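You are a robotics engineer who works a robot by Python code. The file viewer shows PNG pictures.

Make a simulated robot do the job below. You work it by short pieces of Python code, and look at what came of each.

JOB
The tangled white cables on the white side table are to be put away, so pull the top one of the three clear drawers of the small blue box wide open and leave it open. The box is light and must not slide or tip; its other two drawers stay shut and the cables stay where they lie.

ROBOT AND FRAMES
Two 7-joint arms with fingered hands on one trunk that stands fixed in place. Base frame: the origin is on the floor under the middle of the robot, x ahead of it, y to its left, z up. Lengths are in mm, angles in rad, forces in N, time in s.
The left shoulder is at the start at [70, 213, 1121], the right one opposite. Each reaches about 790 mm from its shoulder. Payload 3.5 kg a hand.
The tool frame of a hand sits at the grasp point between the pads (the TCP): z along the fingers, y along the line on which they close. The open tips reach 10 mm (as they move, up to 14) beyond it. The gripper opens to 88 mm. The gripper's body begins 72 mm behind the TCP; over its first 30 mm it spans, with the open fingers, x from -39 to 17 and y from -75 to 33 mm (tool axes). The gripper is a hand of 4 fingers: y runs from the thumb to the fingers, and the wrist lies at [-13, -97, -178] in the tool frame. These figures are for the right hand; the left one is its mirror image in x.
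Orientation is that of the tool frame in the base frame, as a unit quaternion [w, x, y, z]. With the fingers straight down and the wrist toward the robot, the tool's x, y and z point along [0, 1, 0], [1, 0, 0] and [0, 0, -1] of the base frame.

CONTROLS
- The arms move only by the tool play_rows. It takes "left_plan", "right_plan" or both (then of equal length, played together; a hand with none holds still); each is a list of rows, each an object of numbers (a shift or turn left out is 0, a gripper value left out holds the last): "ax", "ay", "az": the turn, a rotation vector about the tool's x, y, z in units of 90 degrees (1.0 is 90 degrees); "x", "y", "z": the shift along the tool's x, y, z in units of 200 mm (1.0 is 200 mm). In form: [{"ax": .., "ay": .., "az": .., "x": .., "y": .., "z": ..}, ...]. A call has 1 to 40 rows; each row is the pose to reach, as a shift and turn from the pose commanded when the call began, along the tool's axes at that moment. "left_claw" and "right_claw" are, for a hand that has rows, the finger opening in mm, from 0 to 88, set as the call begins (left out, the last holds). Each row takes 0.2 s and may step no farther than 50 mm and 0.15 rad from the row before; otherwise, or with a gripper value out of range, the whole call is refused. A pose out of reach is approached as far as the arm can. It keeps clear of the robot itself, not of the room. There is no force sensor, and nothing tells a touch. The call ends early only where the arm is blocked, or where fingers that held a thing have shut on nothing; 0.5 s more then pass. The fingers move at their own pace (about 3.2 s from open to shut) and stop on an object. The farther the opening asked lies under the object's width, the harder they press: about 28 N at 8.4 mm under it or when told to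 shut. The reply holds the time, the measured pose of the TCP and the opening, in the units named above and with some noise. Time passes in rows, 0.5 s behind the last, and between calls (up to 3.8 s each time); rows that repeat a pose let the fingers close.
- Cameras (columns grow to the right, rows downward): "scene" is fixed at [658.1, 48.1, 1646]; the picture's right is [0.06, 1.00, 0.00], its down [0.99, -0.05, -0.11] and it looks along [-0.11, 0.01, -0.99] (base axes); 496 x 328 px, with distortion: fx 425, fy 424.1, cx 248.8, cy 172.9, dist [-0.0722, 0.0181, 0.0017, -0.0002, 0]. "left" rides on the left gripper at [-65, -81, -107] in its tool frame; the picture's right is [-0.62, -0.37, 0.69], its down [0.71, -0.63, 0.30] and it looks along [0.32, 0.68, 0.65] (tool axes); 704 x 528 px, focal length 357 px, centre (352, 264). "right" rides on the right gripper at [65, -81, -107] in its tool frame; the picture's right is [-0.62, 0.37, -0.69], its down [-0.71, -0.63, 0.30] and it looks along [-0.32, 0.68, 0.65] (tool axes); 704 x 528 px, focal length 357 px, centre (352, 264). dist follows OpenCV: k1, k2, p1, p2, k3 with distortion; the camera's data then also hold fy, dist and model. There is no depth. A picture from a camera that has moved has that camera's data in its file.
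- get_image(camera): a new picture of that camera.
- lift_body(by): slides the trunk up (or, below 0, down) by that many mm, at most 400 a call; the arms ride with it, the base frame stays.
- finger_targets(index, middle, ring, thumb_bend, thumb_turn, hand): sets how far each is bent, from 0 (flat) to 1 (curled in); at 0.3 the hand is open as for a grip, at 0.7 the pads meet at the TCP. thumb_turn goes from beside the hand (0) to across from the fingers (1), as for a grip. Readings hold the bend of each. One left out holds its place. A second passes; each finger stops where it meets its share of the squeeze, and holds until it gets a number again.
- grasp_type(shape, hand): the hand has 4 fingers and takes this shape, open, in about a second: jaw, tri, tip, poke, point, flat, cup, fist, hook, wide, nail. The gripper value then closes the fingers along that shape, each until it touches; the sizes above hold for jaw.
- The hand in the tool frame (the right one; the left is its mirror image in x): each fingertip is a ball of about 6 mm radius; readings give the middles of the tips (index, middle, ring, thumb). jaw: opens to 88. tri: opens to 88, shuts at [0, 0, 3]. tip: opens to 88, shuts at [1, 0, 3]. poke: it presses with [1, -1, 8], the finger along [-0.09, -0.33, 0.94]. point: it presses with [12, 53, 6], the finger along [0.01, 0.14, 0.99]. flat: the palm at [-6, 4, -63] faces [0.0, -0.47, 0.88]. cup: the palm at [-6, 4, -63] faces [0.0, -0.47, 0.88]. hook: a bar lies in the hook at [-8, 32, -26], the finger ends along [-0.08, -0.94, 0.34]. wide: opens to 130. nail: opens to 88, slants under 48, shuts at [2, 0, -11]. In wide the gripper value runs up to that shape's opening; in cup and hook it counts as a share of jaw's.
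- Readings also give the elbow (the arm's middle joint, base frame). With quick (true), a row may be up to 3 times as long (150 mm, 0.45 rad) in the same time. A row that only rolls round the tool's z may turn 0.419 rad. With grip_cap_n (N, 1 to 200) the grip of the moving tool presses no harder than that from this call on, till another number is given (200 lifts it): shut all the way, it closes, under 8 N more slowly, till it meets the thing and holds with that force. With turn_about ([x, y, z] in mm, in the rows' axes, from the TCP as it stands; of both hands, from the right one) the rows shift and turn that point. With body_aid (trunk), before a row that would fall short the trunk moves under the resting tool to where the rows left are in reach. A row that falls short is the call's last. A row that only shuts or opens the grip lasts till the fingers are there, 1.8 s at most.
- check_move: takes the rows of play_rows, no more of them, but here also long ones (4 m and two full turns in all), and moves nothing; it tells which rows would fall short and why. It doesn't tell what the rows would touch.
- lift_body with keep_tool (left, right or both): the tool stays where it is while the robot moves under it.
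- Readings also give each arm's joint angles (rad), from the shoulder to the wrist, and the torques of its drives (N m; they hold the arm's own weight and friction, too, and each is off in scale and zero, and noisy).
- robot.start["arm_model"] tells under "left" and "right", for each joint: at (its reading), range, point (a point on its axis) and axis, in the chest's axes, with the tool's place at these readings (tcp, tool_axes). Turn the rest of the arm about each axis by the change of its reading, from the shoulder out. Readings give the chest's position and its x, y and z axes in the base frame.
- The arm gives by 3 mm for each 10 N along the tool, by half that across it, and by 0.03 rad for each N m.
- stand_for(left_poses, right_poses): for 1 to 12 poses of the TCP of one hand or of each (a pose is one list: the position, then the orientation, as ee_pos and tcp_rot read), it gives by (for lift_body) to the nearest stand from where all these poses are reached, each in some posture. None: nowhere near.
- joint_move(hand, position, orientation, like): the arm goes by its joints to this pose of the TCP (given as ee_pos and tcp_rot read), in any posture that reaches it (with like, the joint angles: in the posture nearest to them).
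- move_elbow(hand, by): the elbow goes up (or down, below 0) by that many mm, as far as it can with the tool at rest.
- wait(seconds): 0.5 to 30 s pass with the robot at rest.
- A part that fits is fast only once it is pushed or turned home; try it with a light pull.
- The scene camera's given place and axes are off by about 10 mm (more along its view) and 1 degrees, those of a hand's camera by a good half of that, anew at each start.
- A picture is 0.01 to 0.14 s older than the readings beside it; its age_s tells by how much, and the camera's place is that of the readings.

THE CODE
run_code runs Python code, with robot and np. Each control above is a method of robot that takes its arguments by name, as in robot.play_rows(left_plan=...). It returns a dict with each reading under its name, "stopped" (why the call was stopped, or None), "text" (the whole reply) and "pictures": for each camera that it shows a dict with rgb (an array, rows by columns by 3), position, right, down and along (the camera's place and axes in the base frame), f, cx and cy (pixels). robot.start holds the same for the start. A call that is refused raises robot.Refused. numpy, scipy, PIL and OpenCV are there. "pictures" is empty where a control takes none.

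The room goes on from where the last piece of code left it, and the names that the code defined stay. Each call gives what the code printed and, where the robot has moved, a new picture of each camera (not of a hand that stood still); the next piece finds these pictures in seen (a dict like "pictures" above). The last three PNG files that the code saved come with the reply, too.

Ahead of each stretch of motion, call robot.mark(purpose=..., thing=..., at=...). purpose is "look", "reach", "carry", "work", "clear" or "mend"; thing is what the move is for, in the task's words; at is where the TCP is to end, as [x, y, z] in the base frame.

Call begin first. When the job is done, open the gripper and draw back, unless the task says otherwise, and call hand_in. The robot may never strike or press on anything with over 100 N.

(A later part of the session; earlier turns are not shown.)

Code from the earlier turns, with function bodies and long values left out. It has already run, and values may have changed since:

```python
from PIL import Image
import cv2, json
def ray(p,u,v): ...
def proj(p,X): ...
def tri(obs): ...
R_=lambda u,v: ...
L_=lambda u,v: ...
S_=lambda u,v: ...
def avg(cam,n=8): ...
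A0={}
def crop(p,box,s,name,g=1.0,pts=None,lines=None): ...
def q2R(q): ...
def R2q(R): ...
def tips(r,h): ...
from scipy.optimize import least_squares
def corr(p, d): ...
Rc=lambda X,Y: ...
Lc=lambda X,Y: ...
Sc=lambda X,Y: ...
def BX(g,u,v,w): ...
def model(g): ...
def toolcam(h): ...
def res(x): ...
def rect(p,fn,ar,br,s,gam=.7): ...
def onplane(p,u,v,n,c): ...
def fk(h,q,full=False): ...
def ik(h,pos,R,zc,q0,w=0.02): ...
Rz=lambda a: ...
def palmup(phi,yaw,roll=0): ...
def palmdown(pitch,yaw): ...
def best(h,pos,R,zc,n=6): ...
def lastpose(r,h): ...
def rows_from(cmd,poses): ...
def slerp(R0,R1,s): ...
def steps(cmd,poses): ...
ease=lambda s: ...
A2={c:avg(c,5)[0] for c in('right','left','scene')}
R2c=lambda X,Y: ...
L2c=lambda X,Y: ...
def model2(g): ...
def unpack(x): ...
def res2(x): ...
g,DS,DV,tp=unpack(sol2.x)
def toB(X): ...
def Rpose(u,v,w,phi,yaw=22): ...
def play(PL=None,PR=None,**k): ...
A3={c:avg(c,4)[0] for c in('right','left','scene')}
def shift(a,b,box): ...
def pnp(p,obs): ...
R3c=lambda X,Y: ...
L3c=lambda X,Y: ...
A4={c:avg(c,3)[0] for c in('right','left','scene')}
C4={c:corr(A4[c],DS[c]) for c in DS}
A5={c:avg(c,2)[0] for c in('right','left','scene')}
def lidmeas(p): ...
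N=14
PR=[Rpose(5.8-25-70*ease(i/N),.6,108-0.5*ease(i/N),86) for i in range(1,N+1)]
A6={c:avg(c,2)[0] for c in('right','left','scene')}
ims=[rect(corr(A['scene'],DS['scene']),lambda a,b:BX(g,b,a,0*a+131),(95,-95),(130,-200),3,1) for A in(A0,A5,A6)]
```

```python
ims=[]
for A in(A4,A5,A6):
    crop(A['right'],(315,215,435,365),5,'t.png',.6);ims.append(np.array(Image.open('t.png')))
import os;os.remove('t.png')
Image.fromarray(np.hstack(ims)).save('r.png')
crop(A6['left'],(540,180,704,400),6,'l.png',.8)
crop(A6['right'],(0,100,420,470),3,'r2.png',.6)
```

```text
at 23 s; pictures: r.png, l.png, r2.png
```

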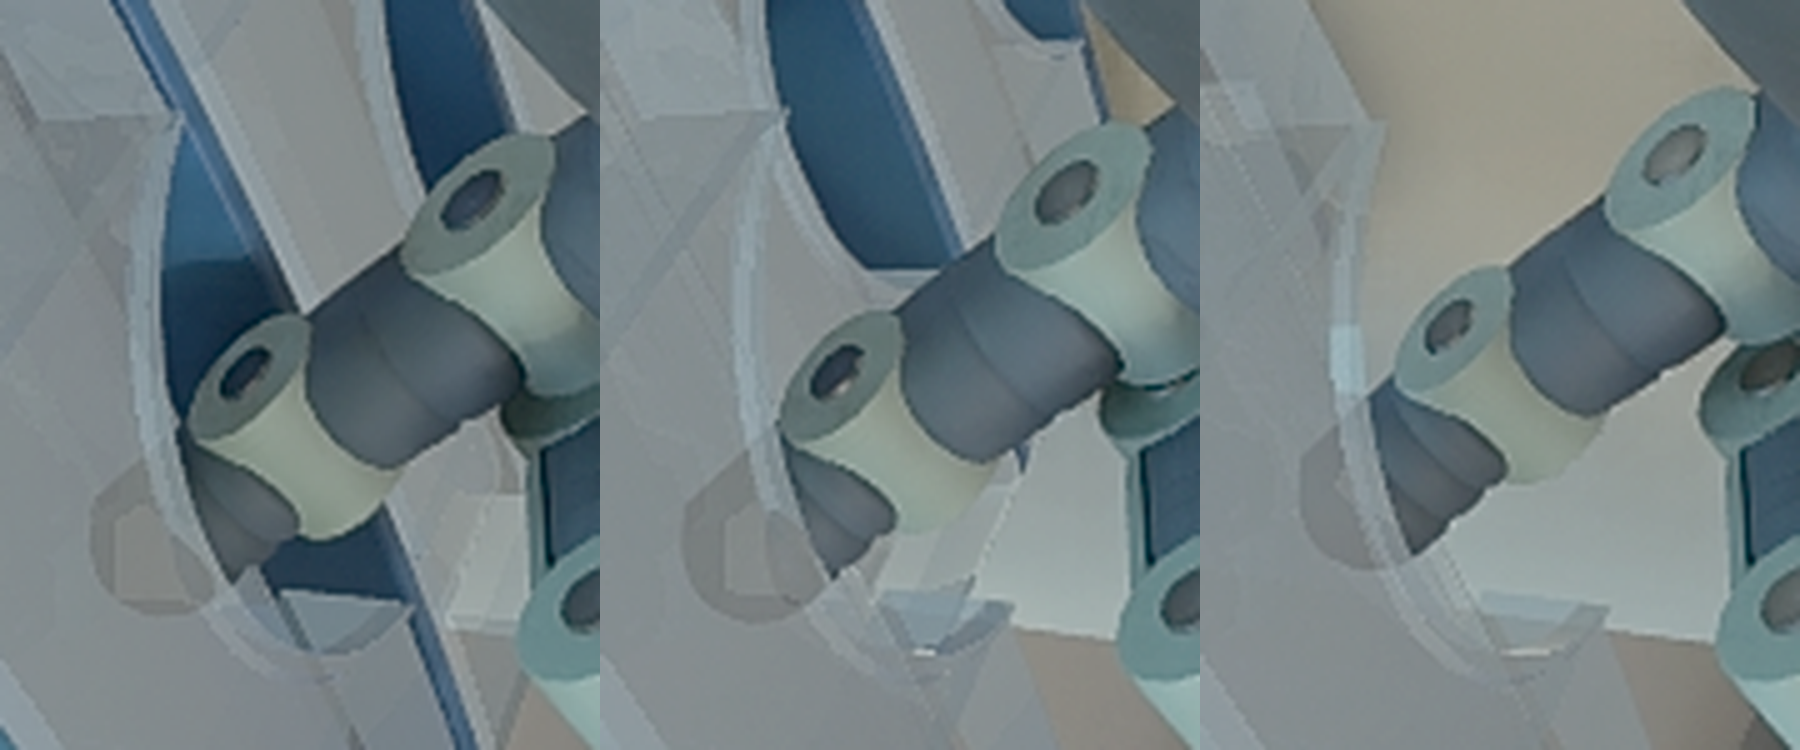

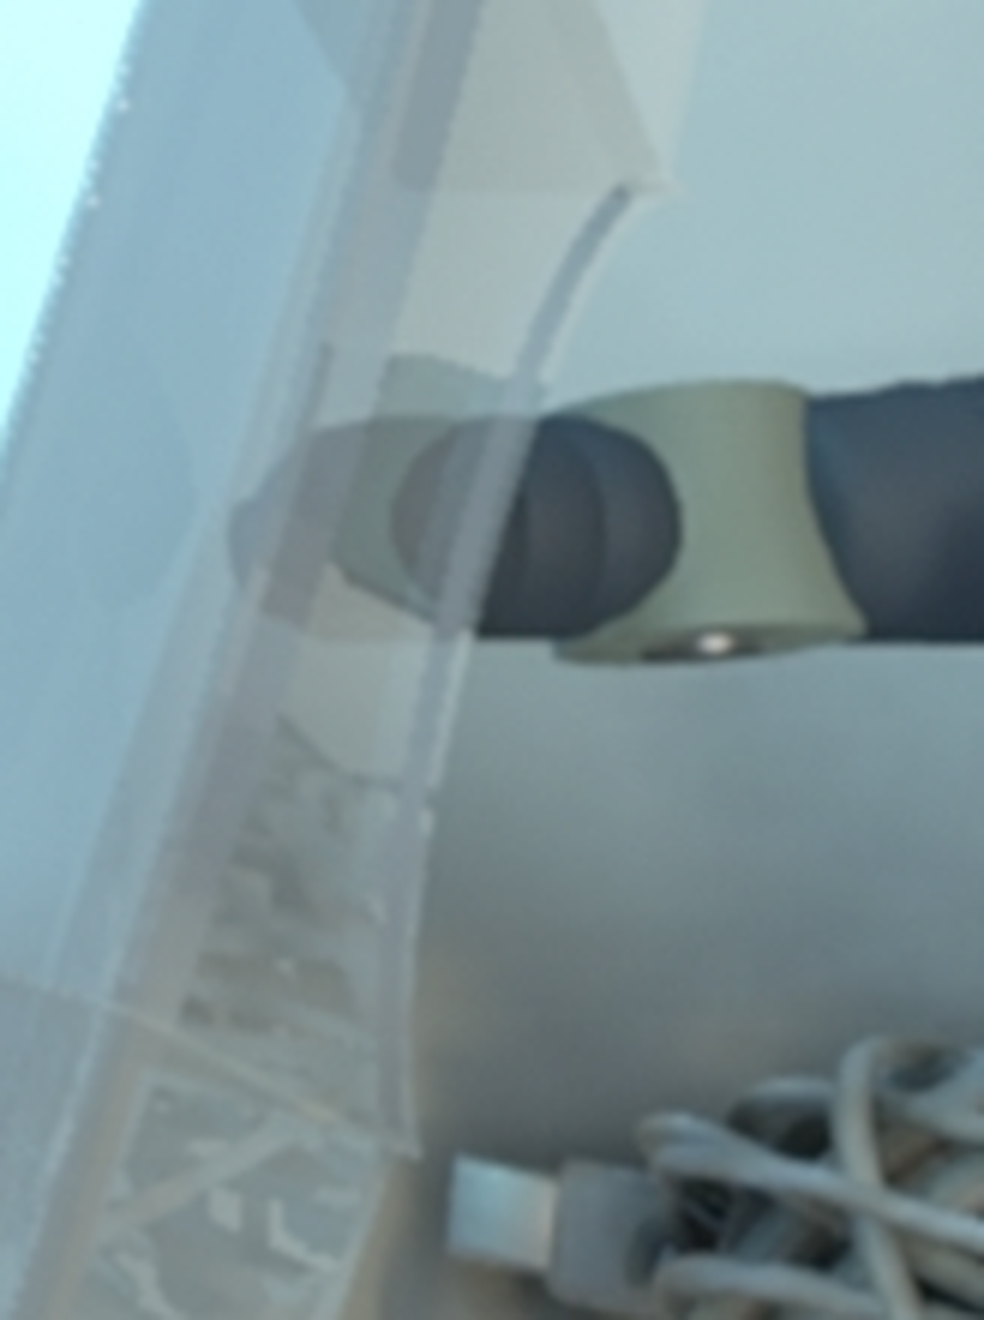

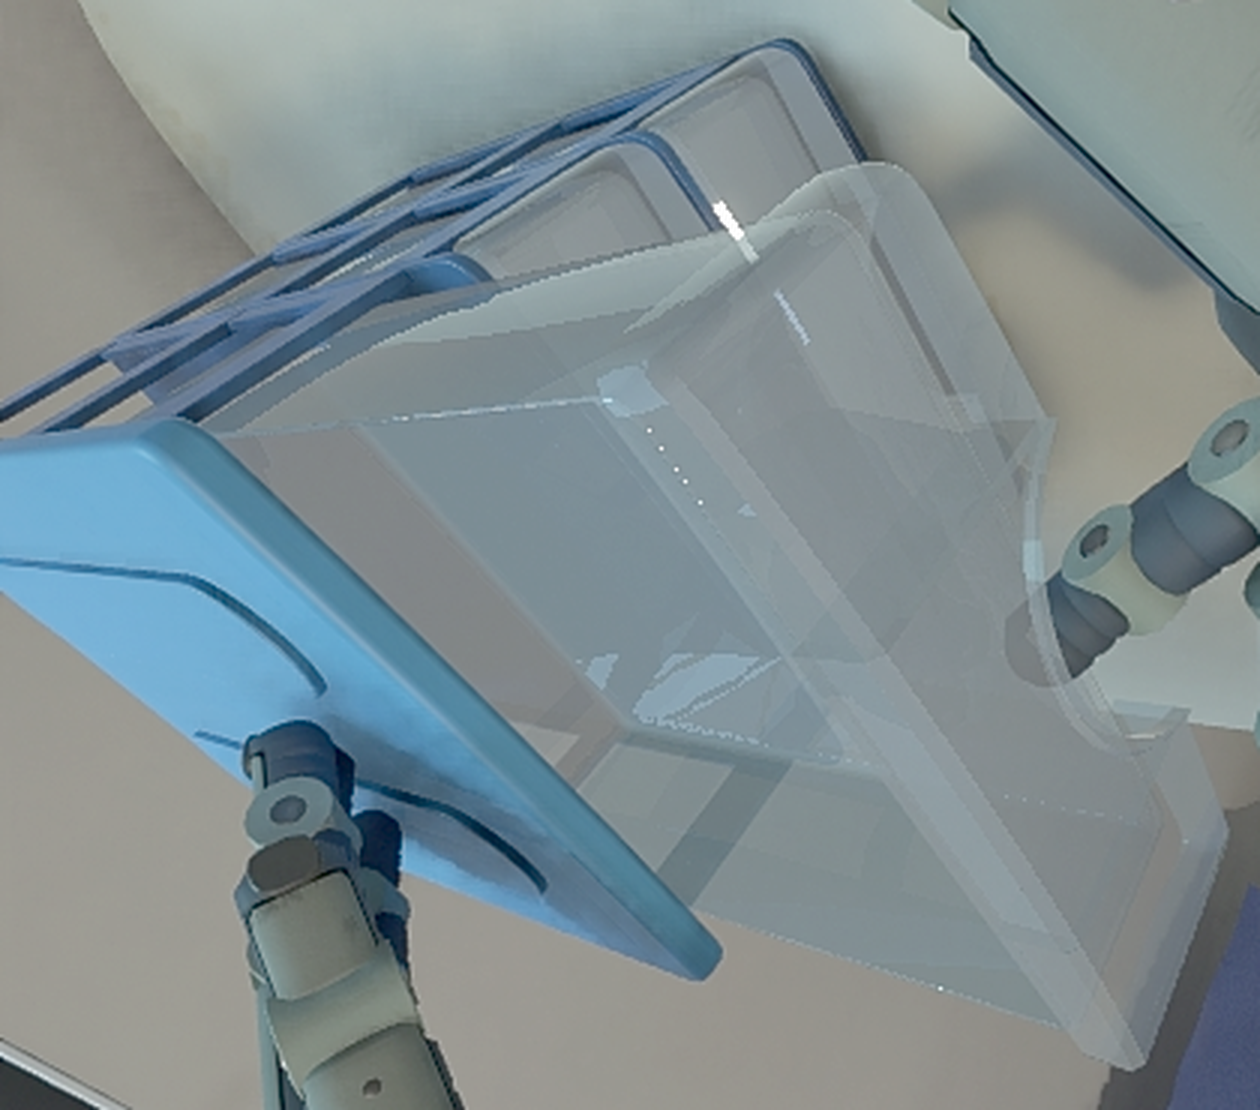

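```python
C6={c:corr(A6[c],DS[c]) for c in DS}
def pnpD(p,obs,du):
    m=model2(g);off=BX(g,-du,0,0)-BX(g,0,0,0)
    def f(d):
        q=corr(p,d);return np.r_[np.concatenate([(proj(q,m[k]+off)[0]-uv)/.5 for k,uv in obs.items()]),d[:3]/2,d[3:]/.008]
    s=least_squares(f,np.zeros(6));q=corr(p,s.x);print('cam shift',(q['position']-p['position']).round(1),s.x[3:],s.fun.round(1));return q
R6c=lambda X,Y:(315+X/5-.5,215+Y/5-.5);L6c=lambda X,Y:(540+X/6-.5,180+Y/6-.5)
cr=pnpD(C6['right'],dict(a1R=R6c(184,121),a1L=R6c(409,606)),93)
cl=pnpD(C6['left'],dict(a1R=L6c(682,192),a1L=L6c(420,1160)),93)
X,e=tri([(cr,*R6c(170,497)),(cl,*L6c(392,527))]);print('tip',toB(X)+[93,0,0],e)
Xd,e=tri([(cr,*R6c(307,378)),(cl,*L6c(705,520))]);print('DIP',toB(Xd)+[93,0,0],e)
for k,a,b in(('a1R',R6c(184,121),L6c(682,192)),('a1L',R6c(409,606),L6c(420,1160))):
    X,e=tri([(C6['right'],*a),(C6['left'],*b)]);print(k,toB(X),e)
L4c=lambda X,Y:(340+X/7-.5,170+Y/7-.5)
cr=pnpD(C4['right'],dict(a1R=R6c(183,113),a1L=R6c(412,606)),0)
cl=pnpD(C4['left'],dict(a1R=L4c(604,243),a1L=L4c(377,920)),0)
X,e=tri([(cr,*R6c(162,542)),(cl,*L4c(287,500))]);print('tip at hook-in',toB(X),e)
Xd,e=tri([(cr,*R6c(300,428)),(cl,*L4c(485,485))]);print('DIP',toB(Xd),e)
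```

```text
cam shift [ 1.6  0.4 -0.7] [ 0.003 -0.003 -0.   ] [ 0.1  0.2 -0.1 -0.3 -0.4 -0.1  0.8  0.4 -0.4 -0. ]
cam shift [ 1.8 -0.2 -2.1] [ 0.002 -0.002  0.005] [ 0.2  0.3 -0.1 -0.3  0.2  0.1  1.4  0.3 -0.2  0.7]
tip [  4.829  -2.122 104.036] [array([0.3, 0. ]), array([-0.4, -0.2])]
DIP [-5.408 -6.971 95.556] [array([0.3, 0.1]), array([-0.4, -0.2])]
a1R [-94.966 -27.069  90.781] [array([-0.8, -0. ]), array([0.8, 0.6])]
a1L [-95.075  26.881  90.592] [array([-0.2, -0. ]), array([0.2, 0.2])]
cam shift [ 1.   1.8 -0.3] [ 0.001 -0.002 -0.   ] [ 0.1  0.3 -0.1 -0.3 -0.1  0.5  0.9  0.1 -0.2 -0. ]
cam shift [ 0.6 -0.4  0.9] [ 0.003 -0.002  0.006] [ 0.5  0.1 -0.5 -0.1 -0.5 -0.4 -0.   0.4 -0.2  0.8]
tip at hook-in [  6.161   0.902 105.973] [array([-0.,  0.]), array([0., 0.])]
DIP [-4.577 -4.241 98.42 ] [array([-0.2,  0.1]), array([0.1, 0.1])]
at 23 s; pictures: none, as the robot has not moved
```

```python
def pullto(d0,d1,N=4,PL=None):
    PR=[Rpose(5.8-d0-(d1-d0)*i/N,.6,107.5,86) for i in range(1,N+1)]
    r=play(PL,PR)
    A={c:avg(c,2)[0] for c in('right','left','scene')}
    print(lidmeas(A['scene']));return r,A
def show(As):
    ims=[]
    for A in As:
        crop(A['right'],(315,215,435,365),5,'t.png',.6);ims.append(np.array(Image.open('t.png')))
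    os.remove('t.png');Image.fromarray(np.hstack(ims)).save('r.png')
    ims=[rect(corr(A['scene'],DS['scene']),lambda a,b:BX(g,b,a,0*a+131),(75,-75),(20,-160),4,1) for A in As]
    Image.fromarray(np.hstack(ims)).save('top.png')
    Image.fromarray(((As[-2]['left']['rgb'].astype(float)+As[-1]['left']['rgb'])/2).astype(np.uint8)).resize((1408,1056),Image.LANCZOS).save('l.png')
r7,A7=pullto(95,106)
show([A5,A6,A7])
```

```text
clock: 24.6
left_ee_pos: [713.7, 141.1, 860.2]
left_tcp_rot: [0.008, 0.865, 0.501, 0.005]
left_grip_width: 0.0
left_shape: flat
left_bend: [0.0, 0.0, 0.0, 0.7, 0.0]
left_fingertips: [[-9.9, 80.9, -20.9], [8.6, 89.9, -15.9], [26.8, 81.4, -19.8], [-33.8, 46.7, -38.2]]
left_joint angles: [1.902, 0.202, 0.648, 0.834, 0.318, -0.518, -0.92]
left_joint torques: [14.18, 0.35, 2.42, -2.58, 0.01, -0.37, -0.04]
left_elbow: [354.0, 254.6, 1121.4]
right_ee_pos: [631.6, 94.9, 847.5]
right_tcp_rot: [0.608, -0.566, 0.378, -0.409]
right_grip_width: 107.6
right_shape: fingers
right_bend: [0.71, 1.0, 1.0, 0.05, 0.0]
right_fingertips: [[5.0, 4.5, 3.7], [-8.0, -6.4, -48.6], [-21.7, -8.0, -51.4], [89.8, -36.9, -75.2]]
right_joint angles: [1.597, 0.079, 1.274, 1.449, 0.609, 0.737, 2.307]
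right_joint torques: [20.55, 0.48, 7.13, -0.74, -0.92, 0.62, -0.09]
right_elbow: [367.8, -208.3, 1050.6]
right joints allow a turn about the tool's z of: [2.793, -2.443]
trunk travel left (down, up): [-614.0, 226.0]
chest position: [2.2, 1.1, 1050.8]
chest axes: [[1.0, 0.0, -0.0033], [0.0, 1.0, -0.0006], [0.0033, 0.0006, 1.0]]
left dev [ 0.8 -1.4  2.1] [-0.009 -0.017  0.003]
right dev [-0.1 -0.6 -0.6] [-0.002 -0.005  0.006]
{'front@-55': -0.8, 'front@-42': -1.6, 'front@-30': -2.0, 'front@45': -11.7, 'front@55': -8.0, 'right@20': -0.7, 'right@60': -1.3, 'right@105': -1.5, 'left@85': -0.9, 'left@115': -1.3}
at 25 s; pictures: scene, right, r.png, top.png, l.png
```

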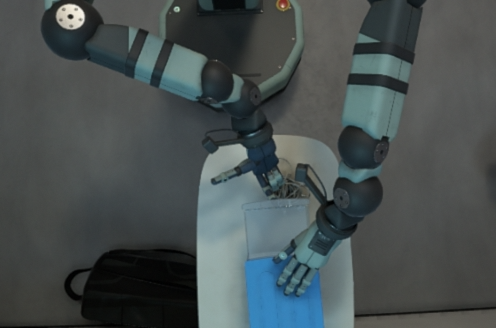

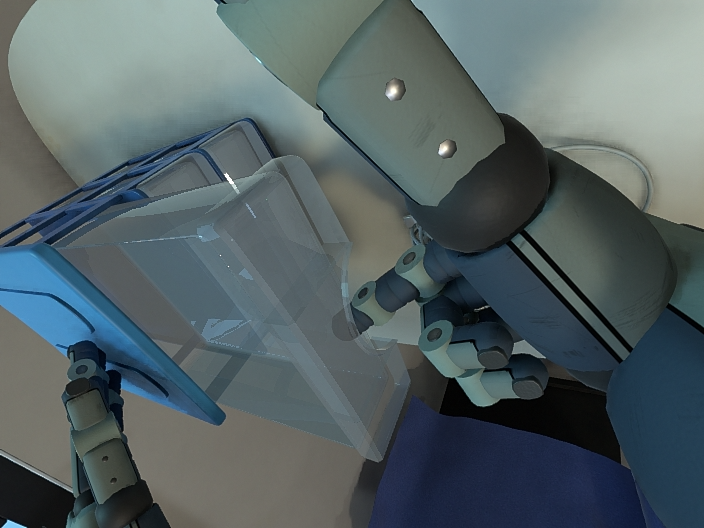

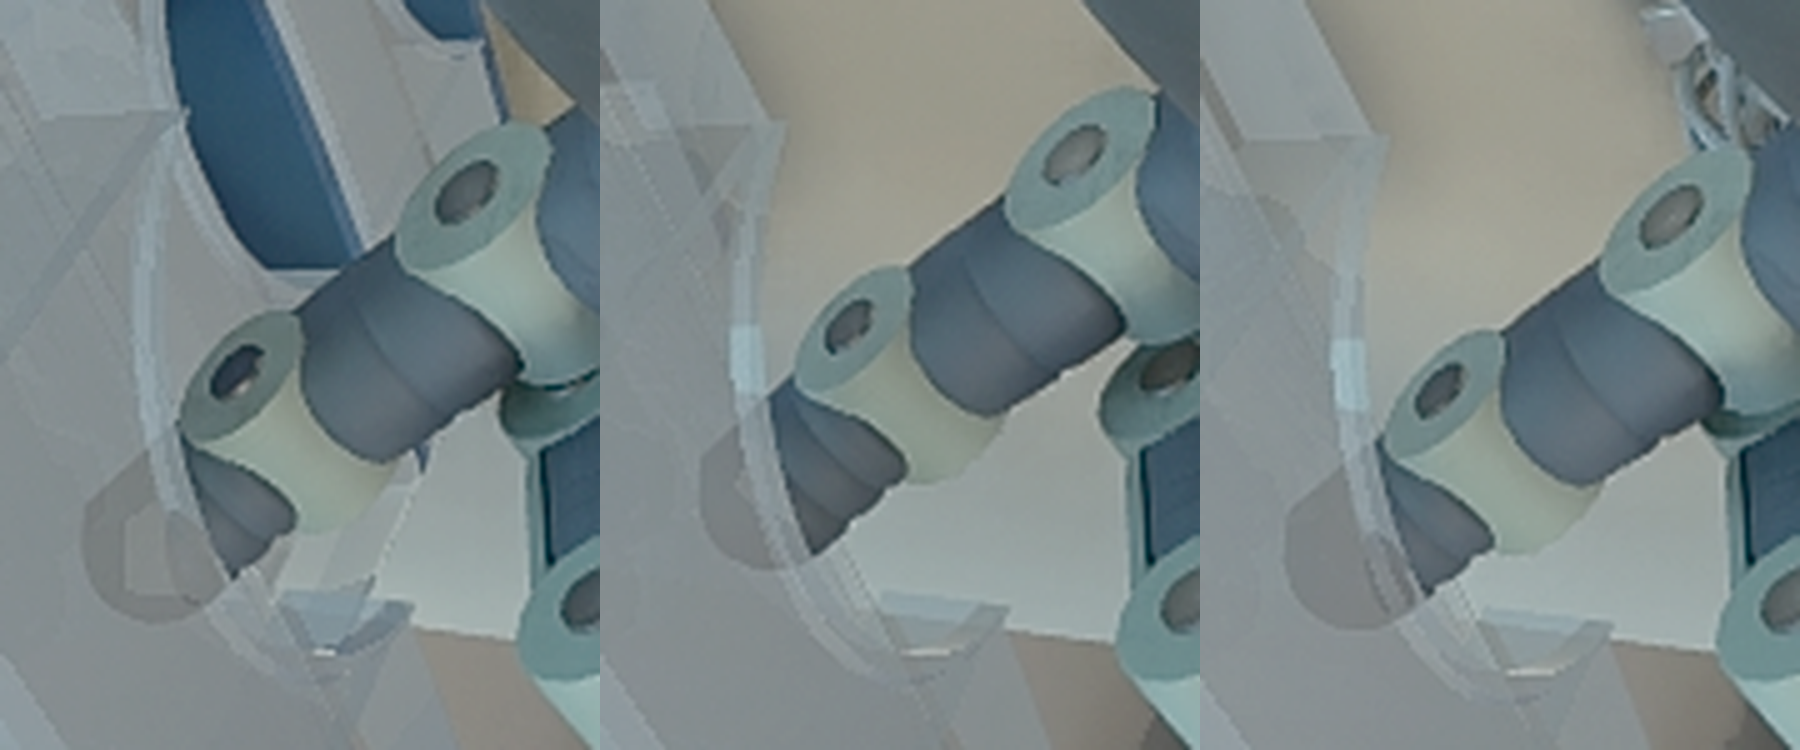

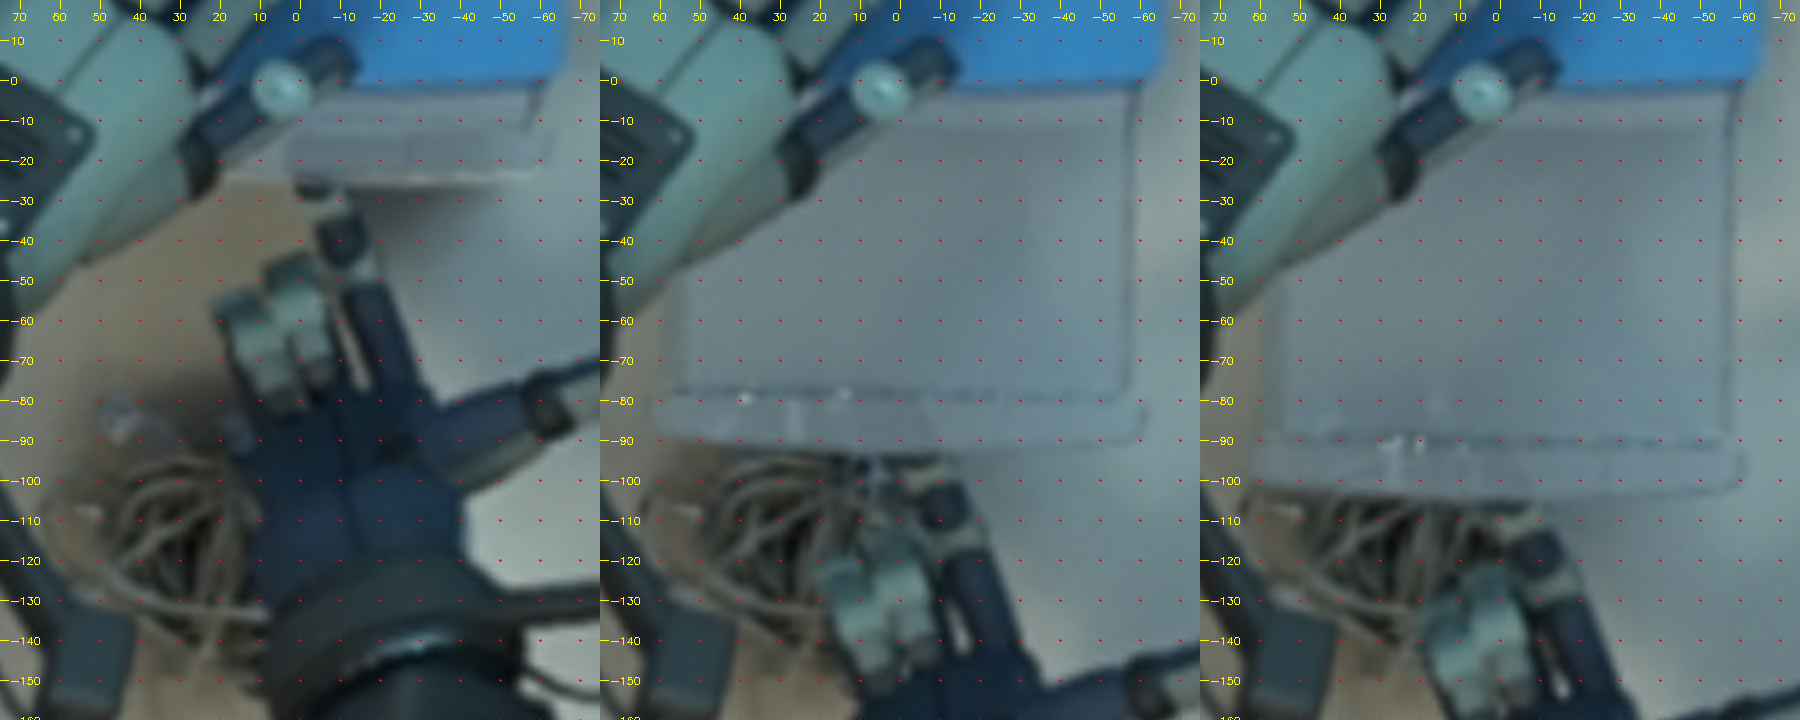

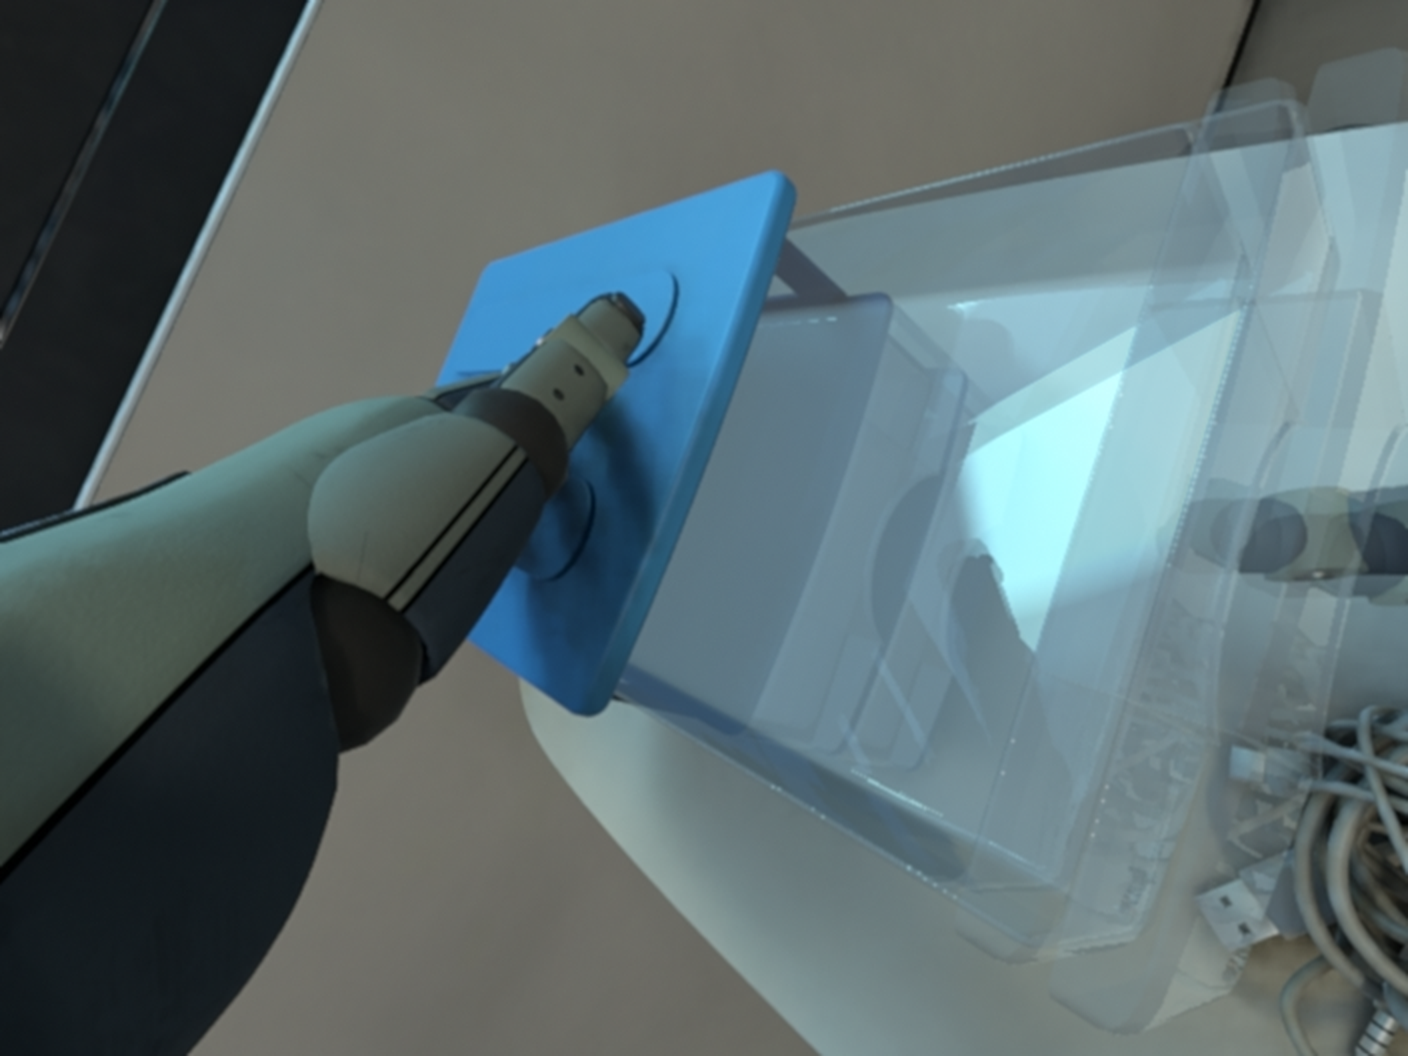

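```python
r8,A8=pullto(106,118)
show([A6,A7,A8])
```

```text
clock: 26.0
left_ee_pos: [714.3, 141.1, 860.0]
left_tcp_rot: [0.008, 0.865, 0.501, 0.005]
left_grip_width: 0.0
left_shape: flat
left_bend: [0.0, 0.0, 0.0, 0.7, 0.0]
left_fingertips: [[-9.9, 80.9, -20.9], [8.5, 88.7, -16.8], [26.8, 81.4, -19.8], [-33.8, 46.7, -38.2]]
left_joint angles: [1.902, 0.202, 0.648, 0.834, 0.318, -0.518, -0.918]
left_joint torques: [14.62, 0.21, 2.36, -2.1, 0.09, -0.42, -0.07]
left_elbow: [353.4, 255.7, 1126.4]
right_ee_pos: [619.3, 94.8, 847.5]
right_tcp_rot: [0.607, -0.565, 0.379, -0.41]
right_grip_width: 107.0
right_shape: fingers
right_bend: [0.71, 1.0, 1.0, 0.04, 0.0]
right_fingertips: [[4.7, 2.2, 2.0], [-8.0, -6.4, -48.6], [-21.7, -8.0, -51.4], [89.8, -36.9, -75.2]]
right_joint angles: [1.595, 0.089, 1.286, 1.501, 0.641, 0.773, 2.337]
right_joint torques: [21.75, -0.58, 7.98, -0.63, -1.1, 1.02, -0.1]
right_elbow: [366.6, -209.8, 1050.2]
right joints allow a turn about the tool's z of: [2.793, -2.443]
trunk travel left (down, up): [-614.0, 226.0]
chest position: [2.7, 1.0, 1050.8]
chest axes: [[1.0, 0.0, -0.0038], [0.0, 1.0, -0.0006], [0.0038, 0.0006, 1.0]]
left dev [ 1.4 -1.4  1.9] [-0.009 -0.017  0.003]
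right dev [-0.4 -0.1 -0.6] [-0.001 -0.005  0.002]
{'front@-55': -0.9, 'front@-42': -1.5, 'front@-30': -2.0, 'front@45': -11.2, 'front@55': -7.1, 'right@20': -0.6, 'right@60': -1.3, 'right@105': -1.5, 'left@85': -0.8, 'left@115': -1.3}
at 26 s; pictures: scene, right, r.png, top.png, l.png
```

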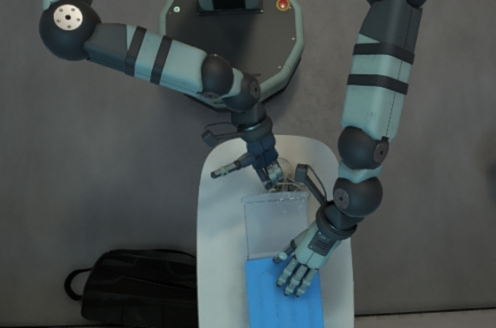

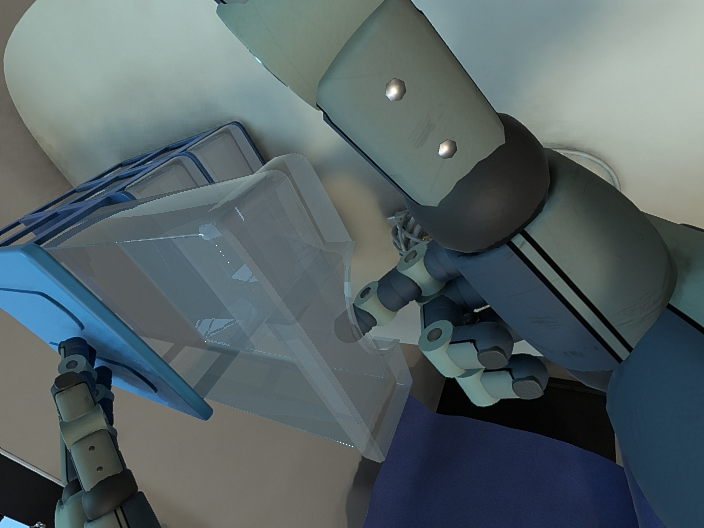

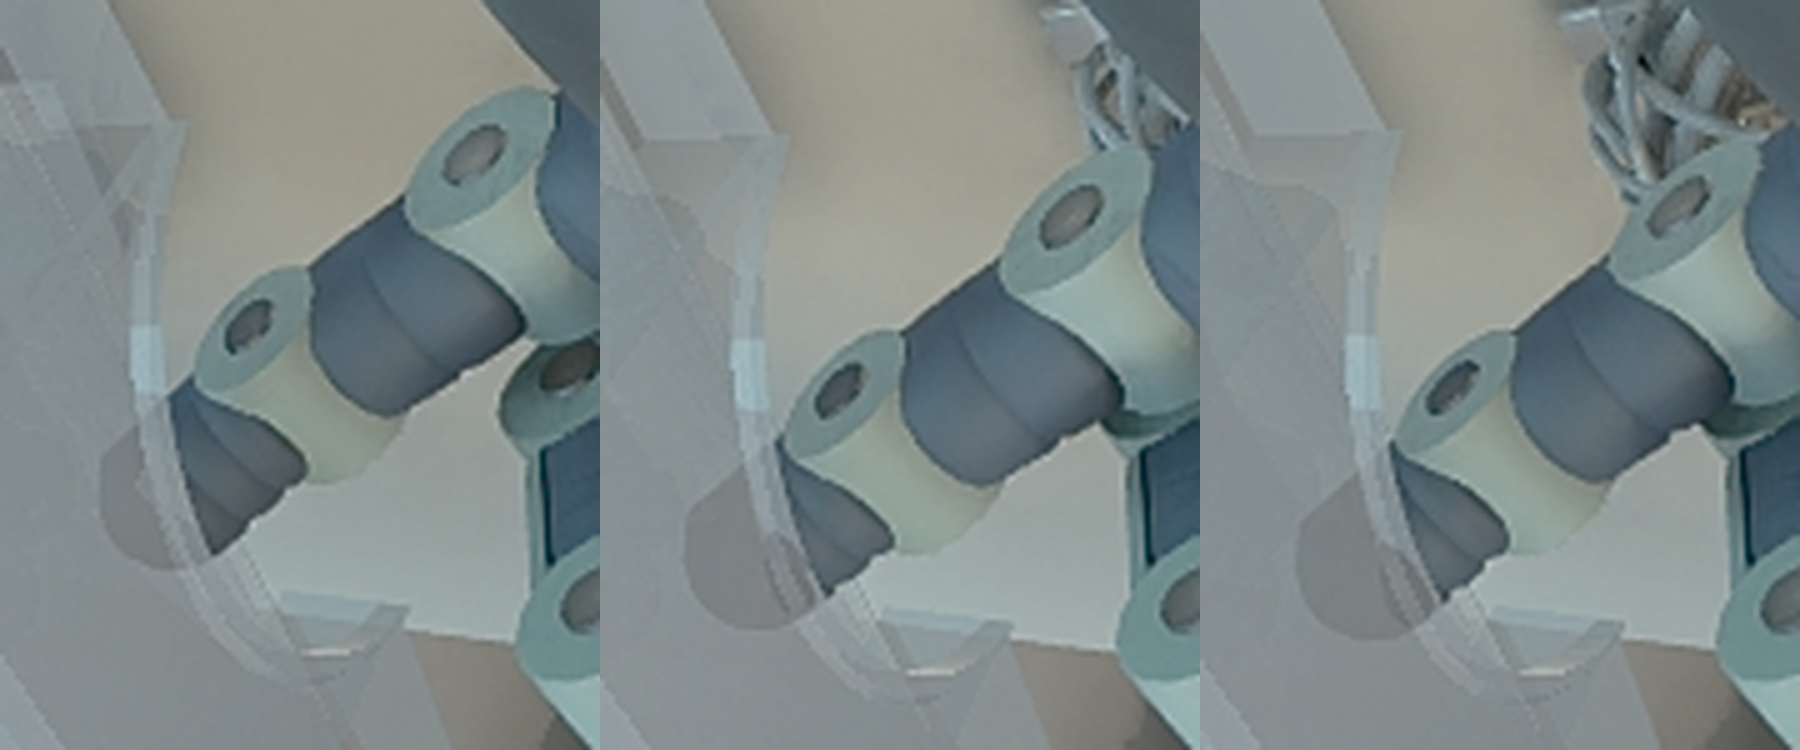

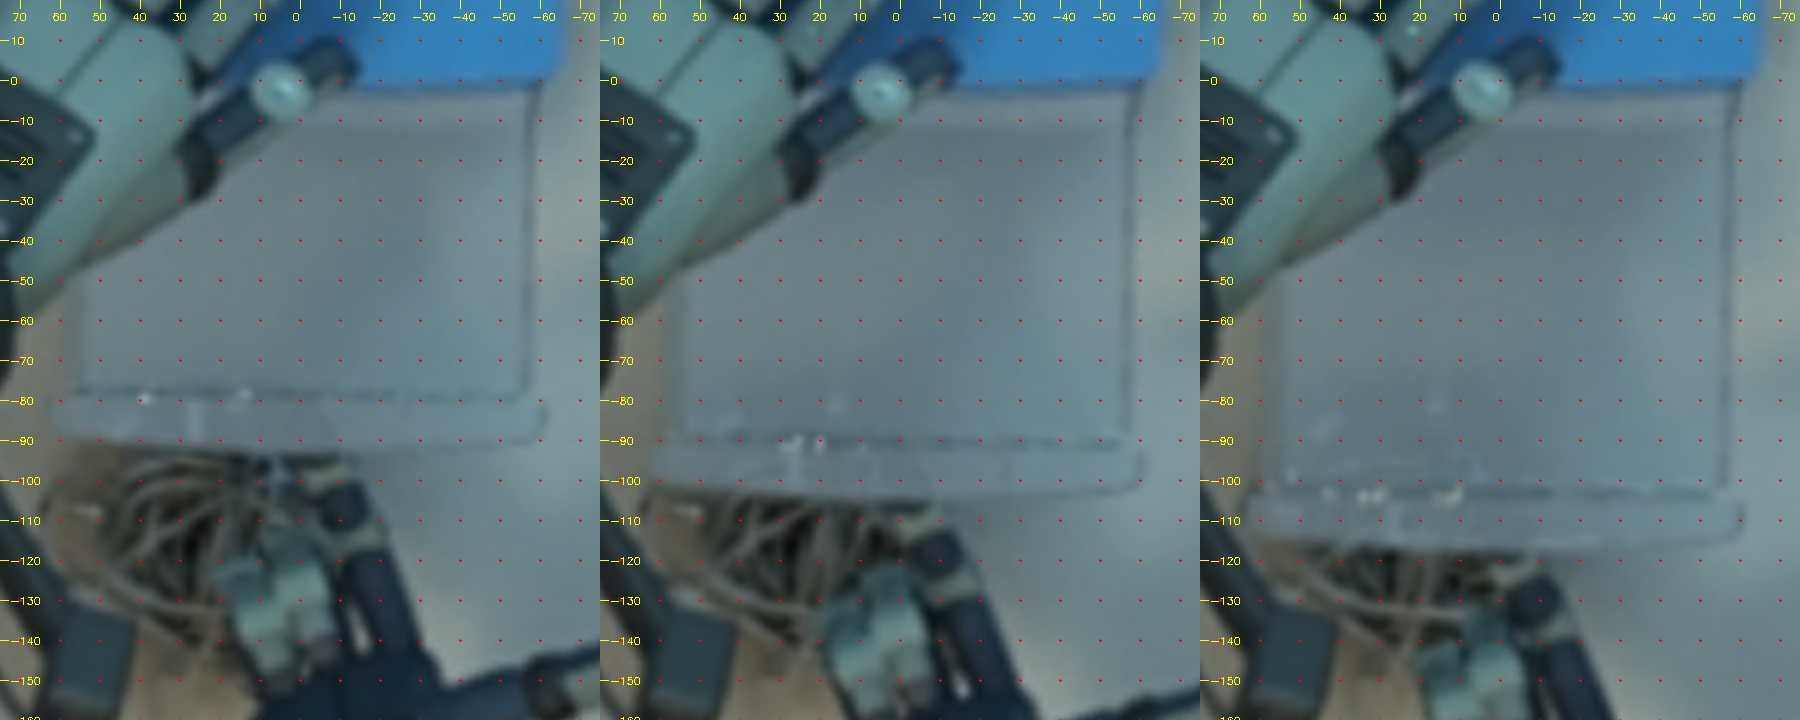

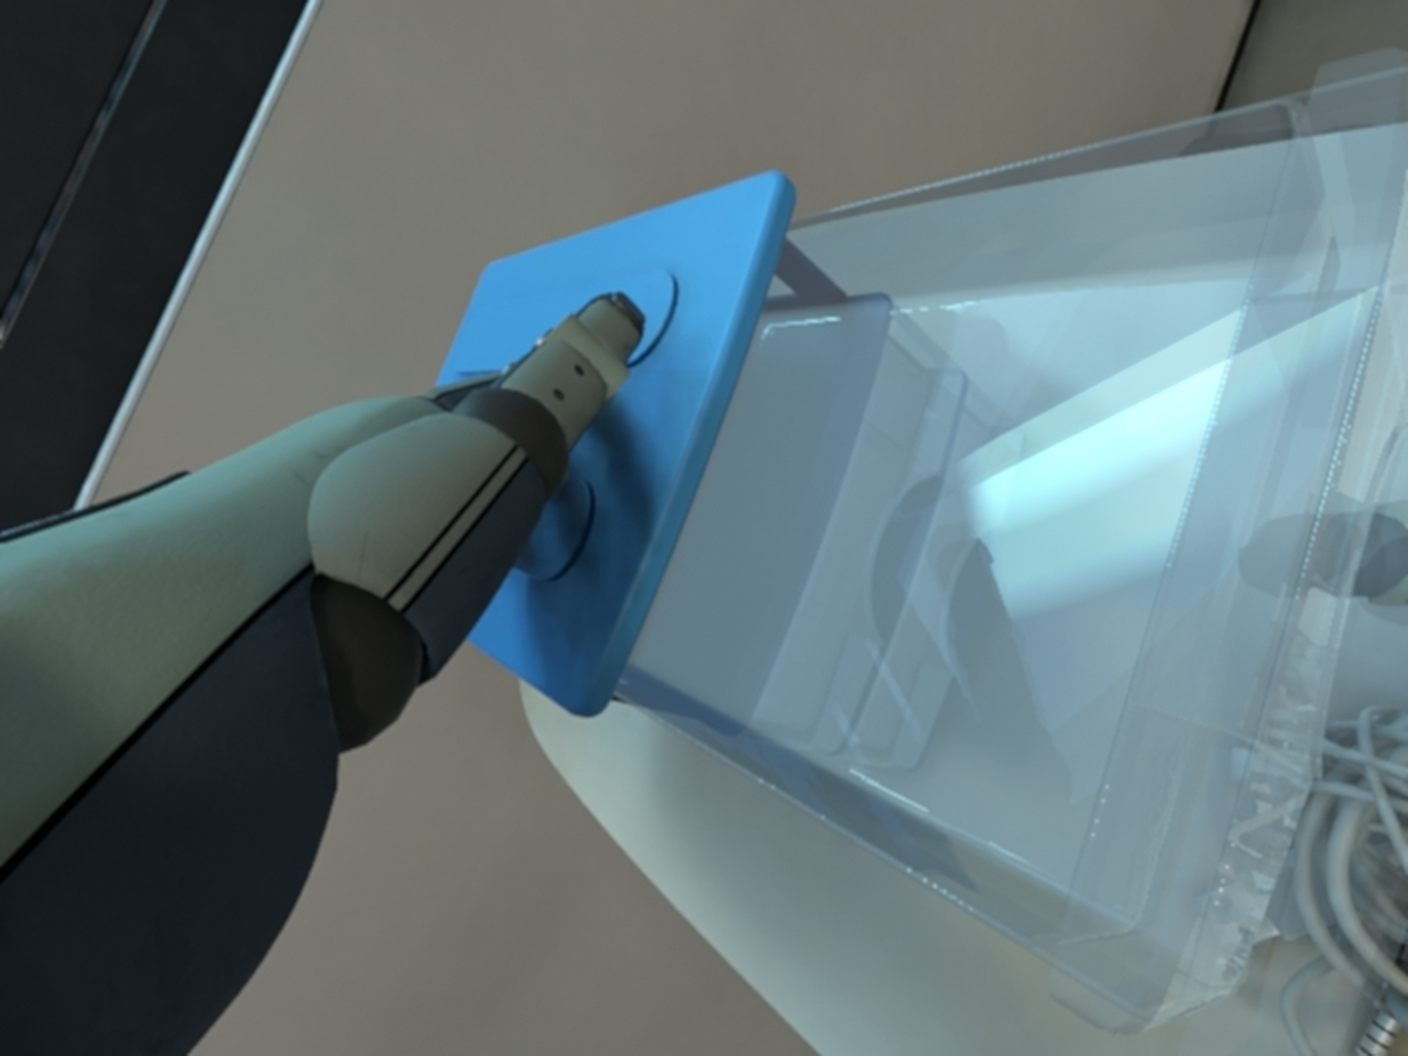

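```python
r9,A9=pullto(118,128)
show([A7,A8,A9])
```

```text
clock: 27.3
left_ee_pos: [713.1, 140.1, 861.5]
left_tcp_rot: [0.01, 0.866, 0.5, 0.006]
left_grip_width: 0.0
left_shape: flat
left_bend: [0.0, 0.0, 0.0, 0.7, 0.0]
left_fingertips: [[-9.9, 80.9, -20.9], [9.5, 88.5, -16.6], [26.8, 81.4, -19.8], [-33.8, 46.7, -38.2]]
left_joint angles: [1.904, 0.204, 0.649, 0.838, 0.316, -0.515, -0.92]
left_joint torques: [14.27, 0.93, 2.04, -2.23, 0.24, -0.24, -0.04]
left_elbow: [351.6, 255.5, 1127.5]
right_ee_pos: [610.0, 92.7, 847.1]
right_tcp_rot: [0.607, -0.566, 0.379, -0.409]
right_grip_width: 107.3
right_shape: fingers
right_bend: [0.71, 1.0, 1.0, 0.04, 0.0]
right_fingertips: [[4.0, 3.0, 2.2], [-8.0, -6.4, -48.6], [-21.7, -8.0, -51.4], [89.8, -36.8, -75.1]]
right_joint angles: [1.593, 0.101, 1.292, 1.545, 0.66, 0.803, 2.358]
right_joint torques: [21.38, -0.62, 7.89, -0.04, -0.8, 0.74, -0.06]
right_elbow: [368.0, -214.6, 1050.5]
right joints allow a turn about the tool's z of: [2.793, -1.396]
trunk travel left (down, up): [-614.0, 226.0]
chest position: [2.7, 1.0, 1050.8]
chest axes: [[1.0, 0.0, -0.0038], [0.0, 1.0, -0.0006], [0.0038, 0.0006, 1.0]]
left dev [ 0.2 -2.4  3.4] [-0.011 -0.02   0.   ]
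right dev [ 0.3 -1.8 -1. ] [-0.002 -0.003  0.004]
{'front@-55': -1.5, 'front@-42': -2.4, 'front@-30': -2.9, 'front@45': -11.4, 'front@55': -7.3, 'right@20': -1.2, 'right@60': -1.7, 'right@105': -1.8, 'left@85': -1.6, 'left@115': -1.8}
at 27 s; pictures: scene, right, r.png, top.png, l.png
```

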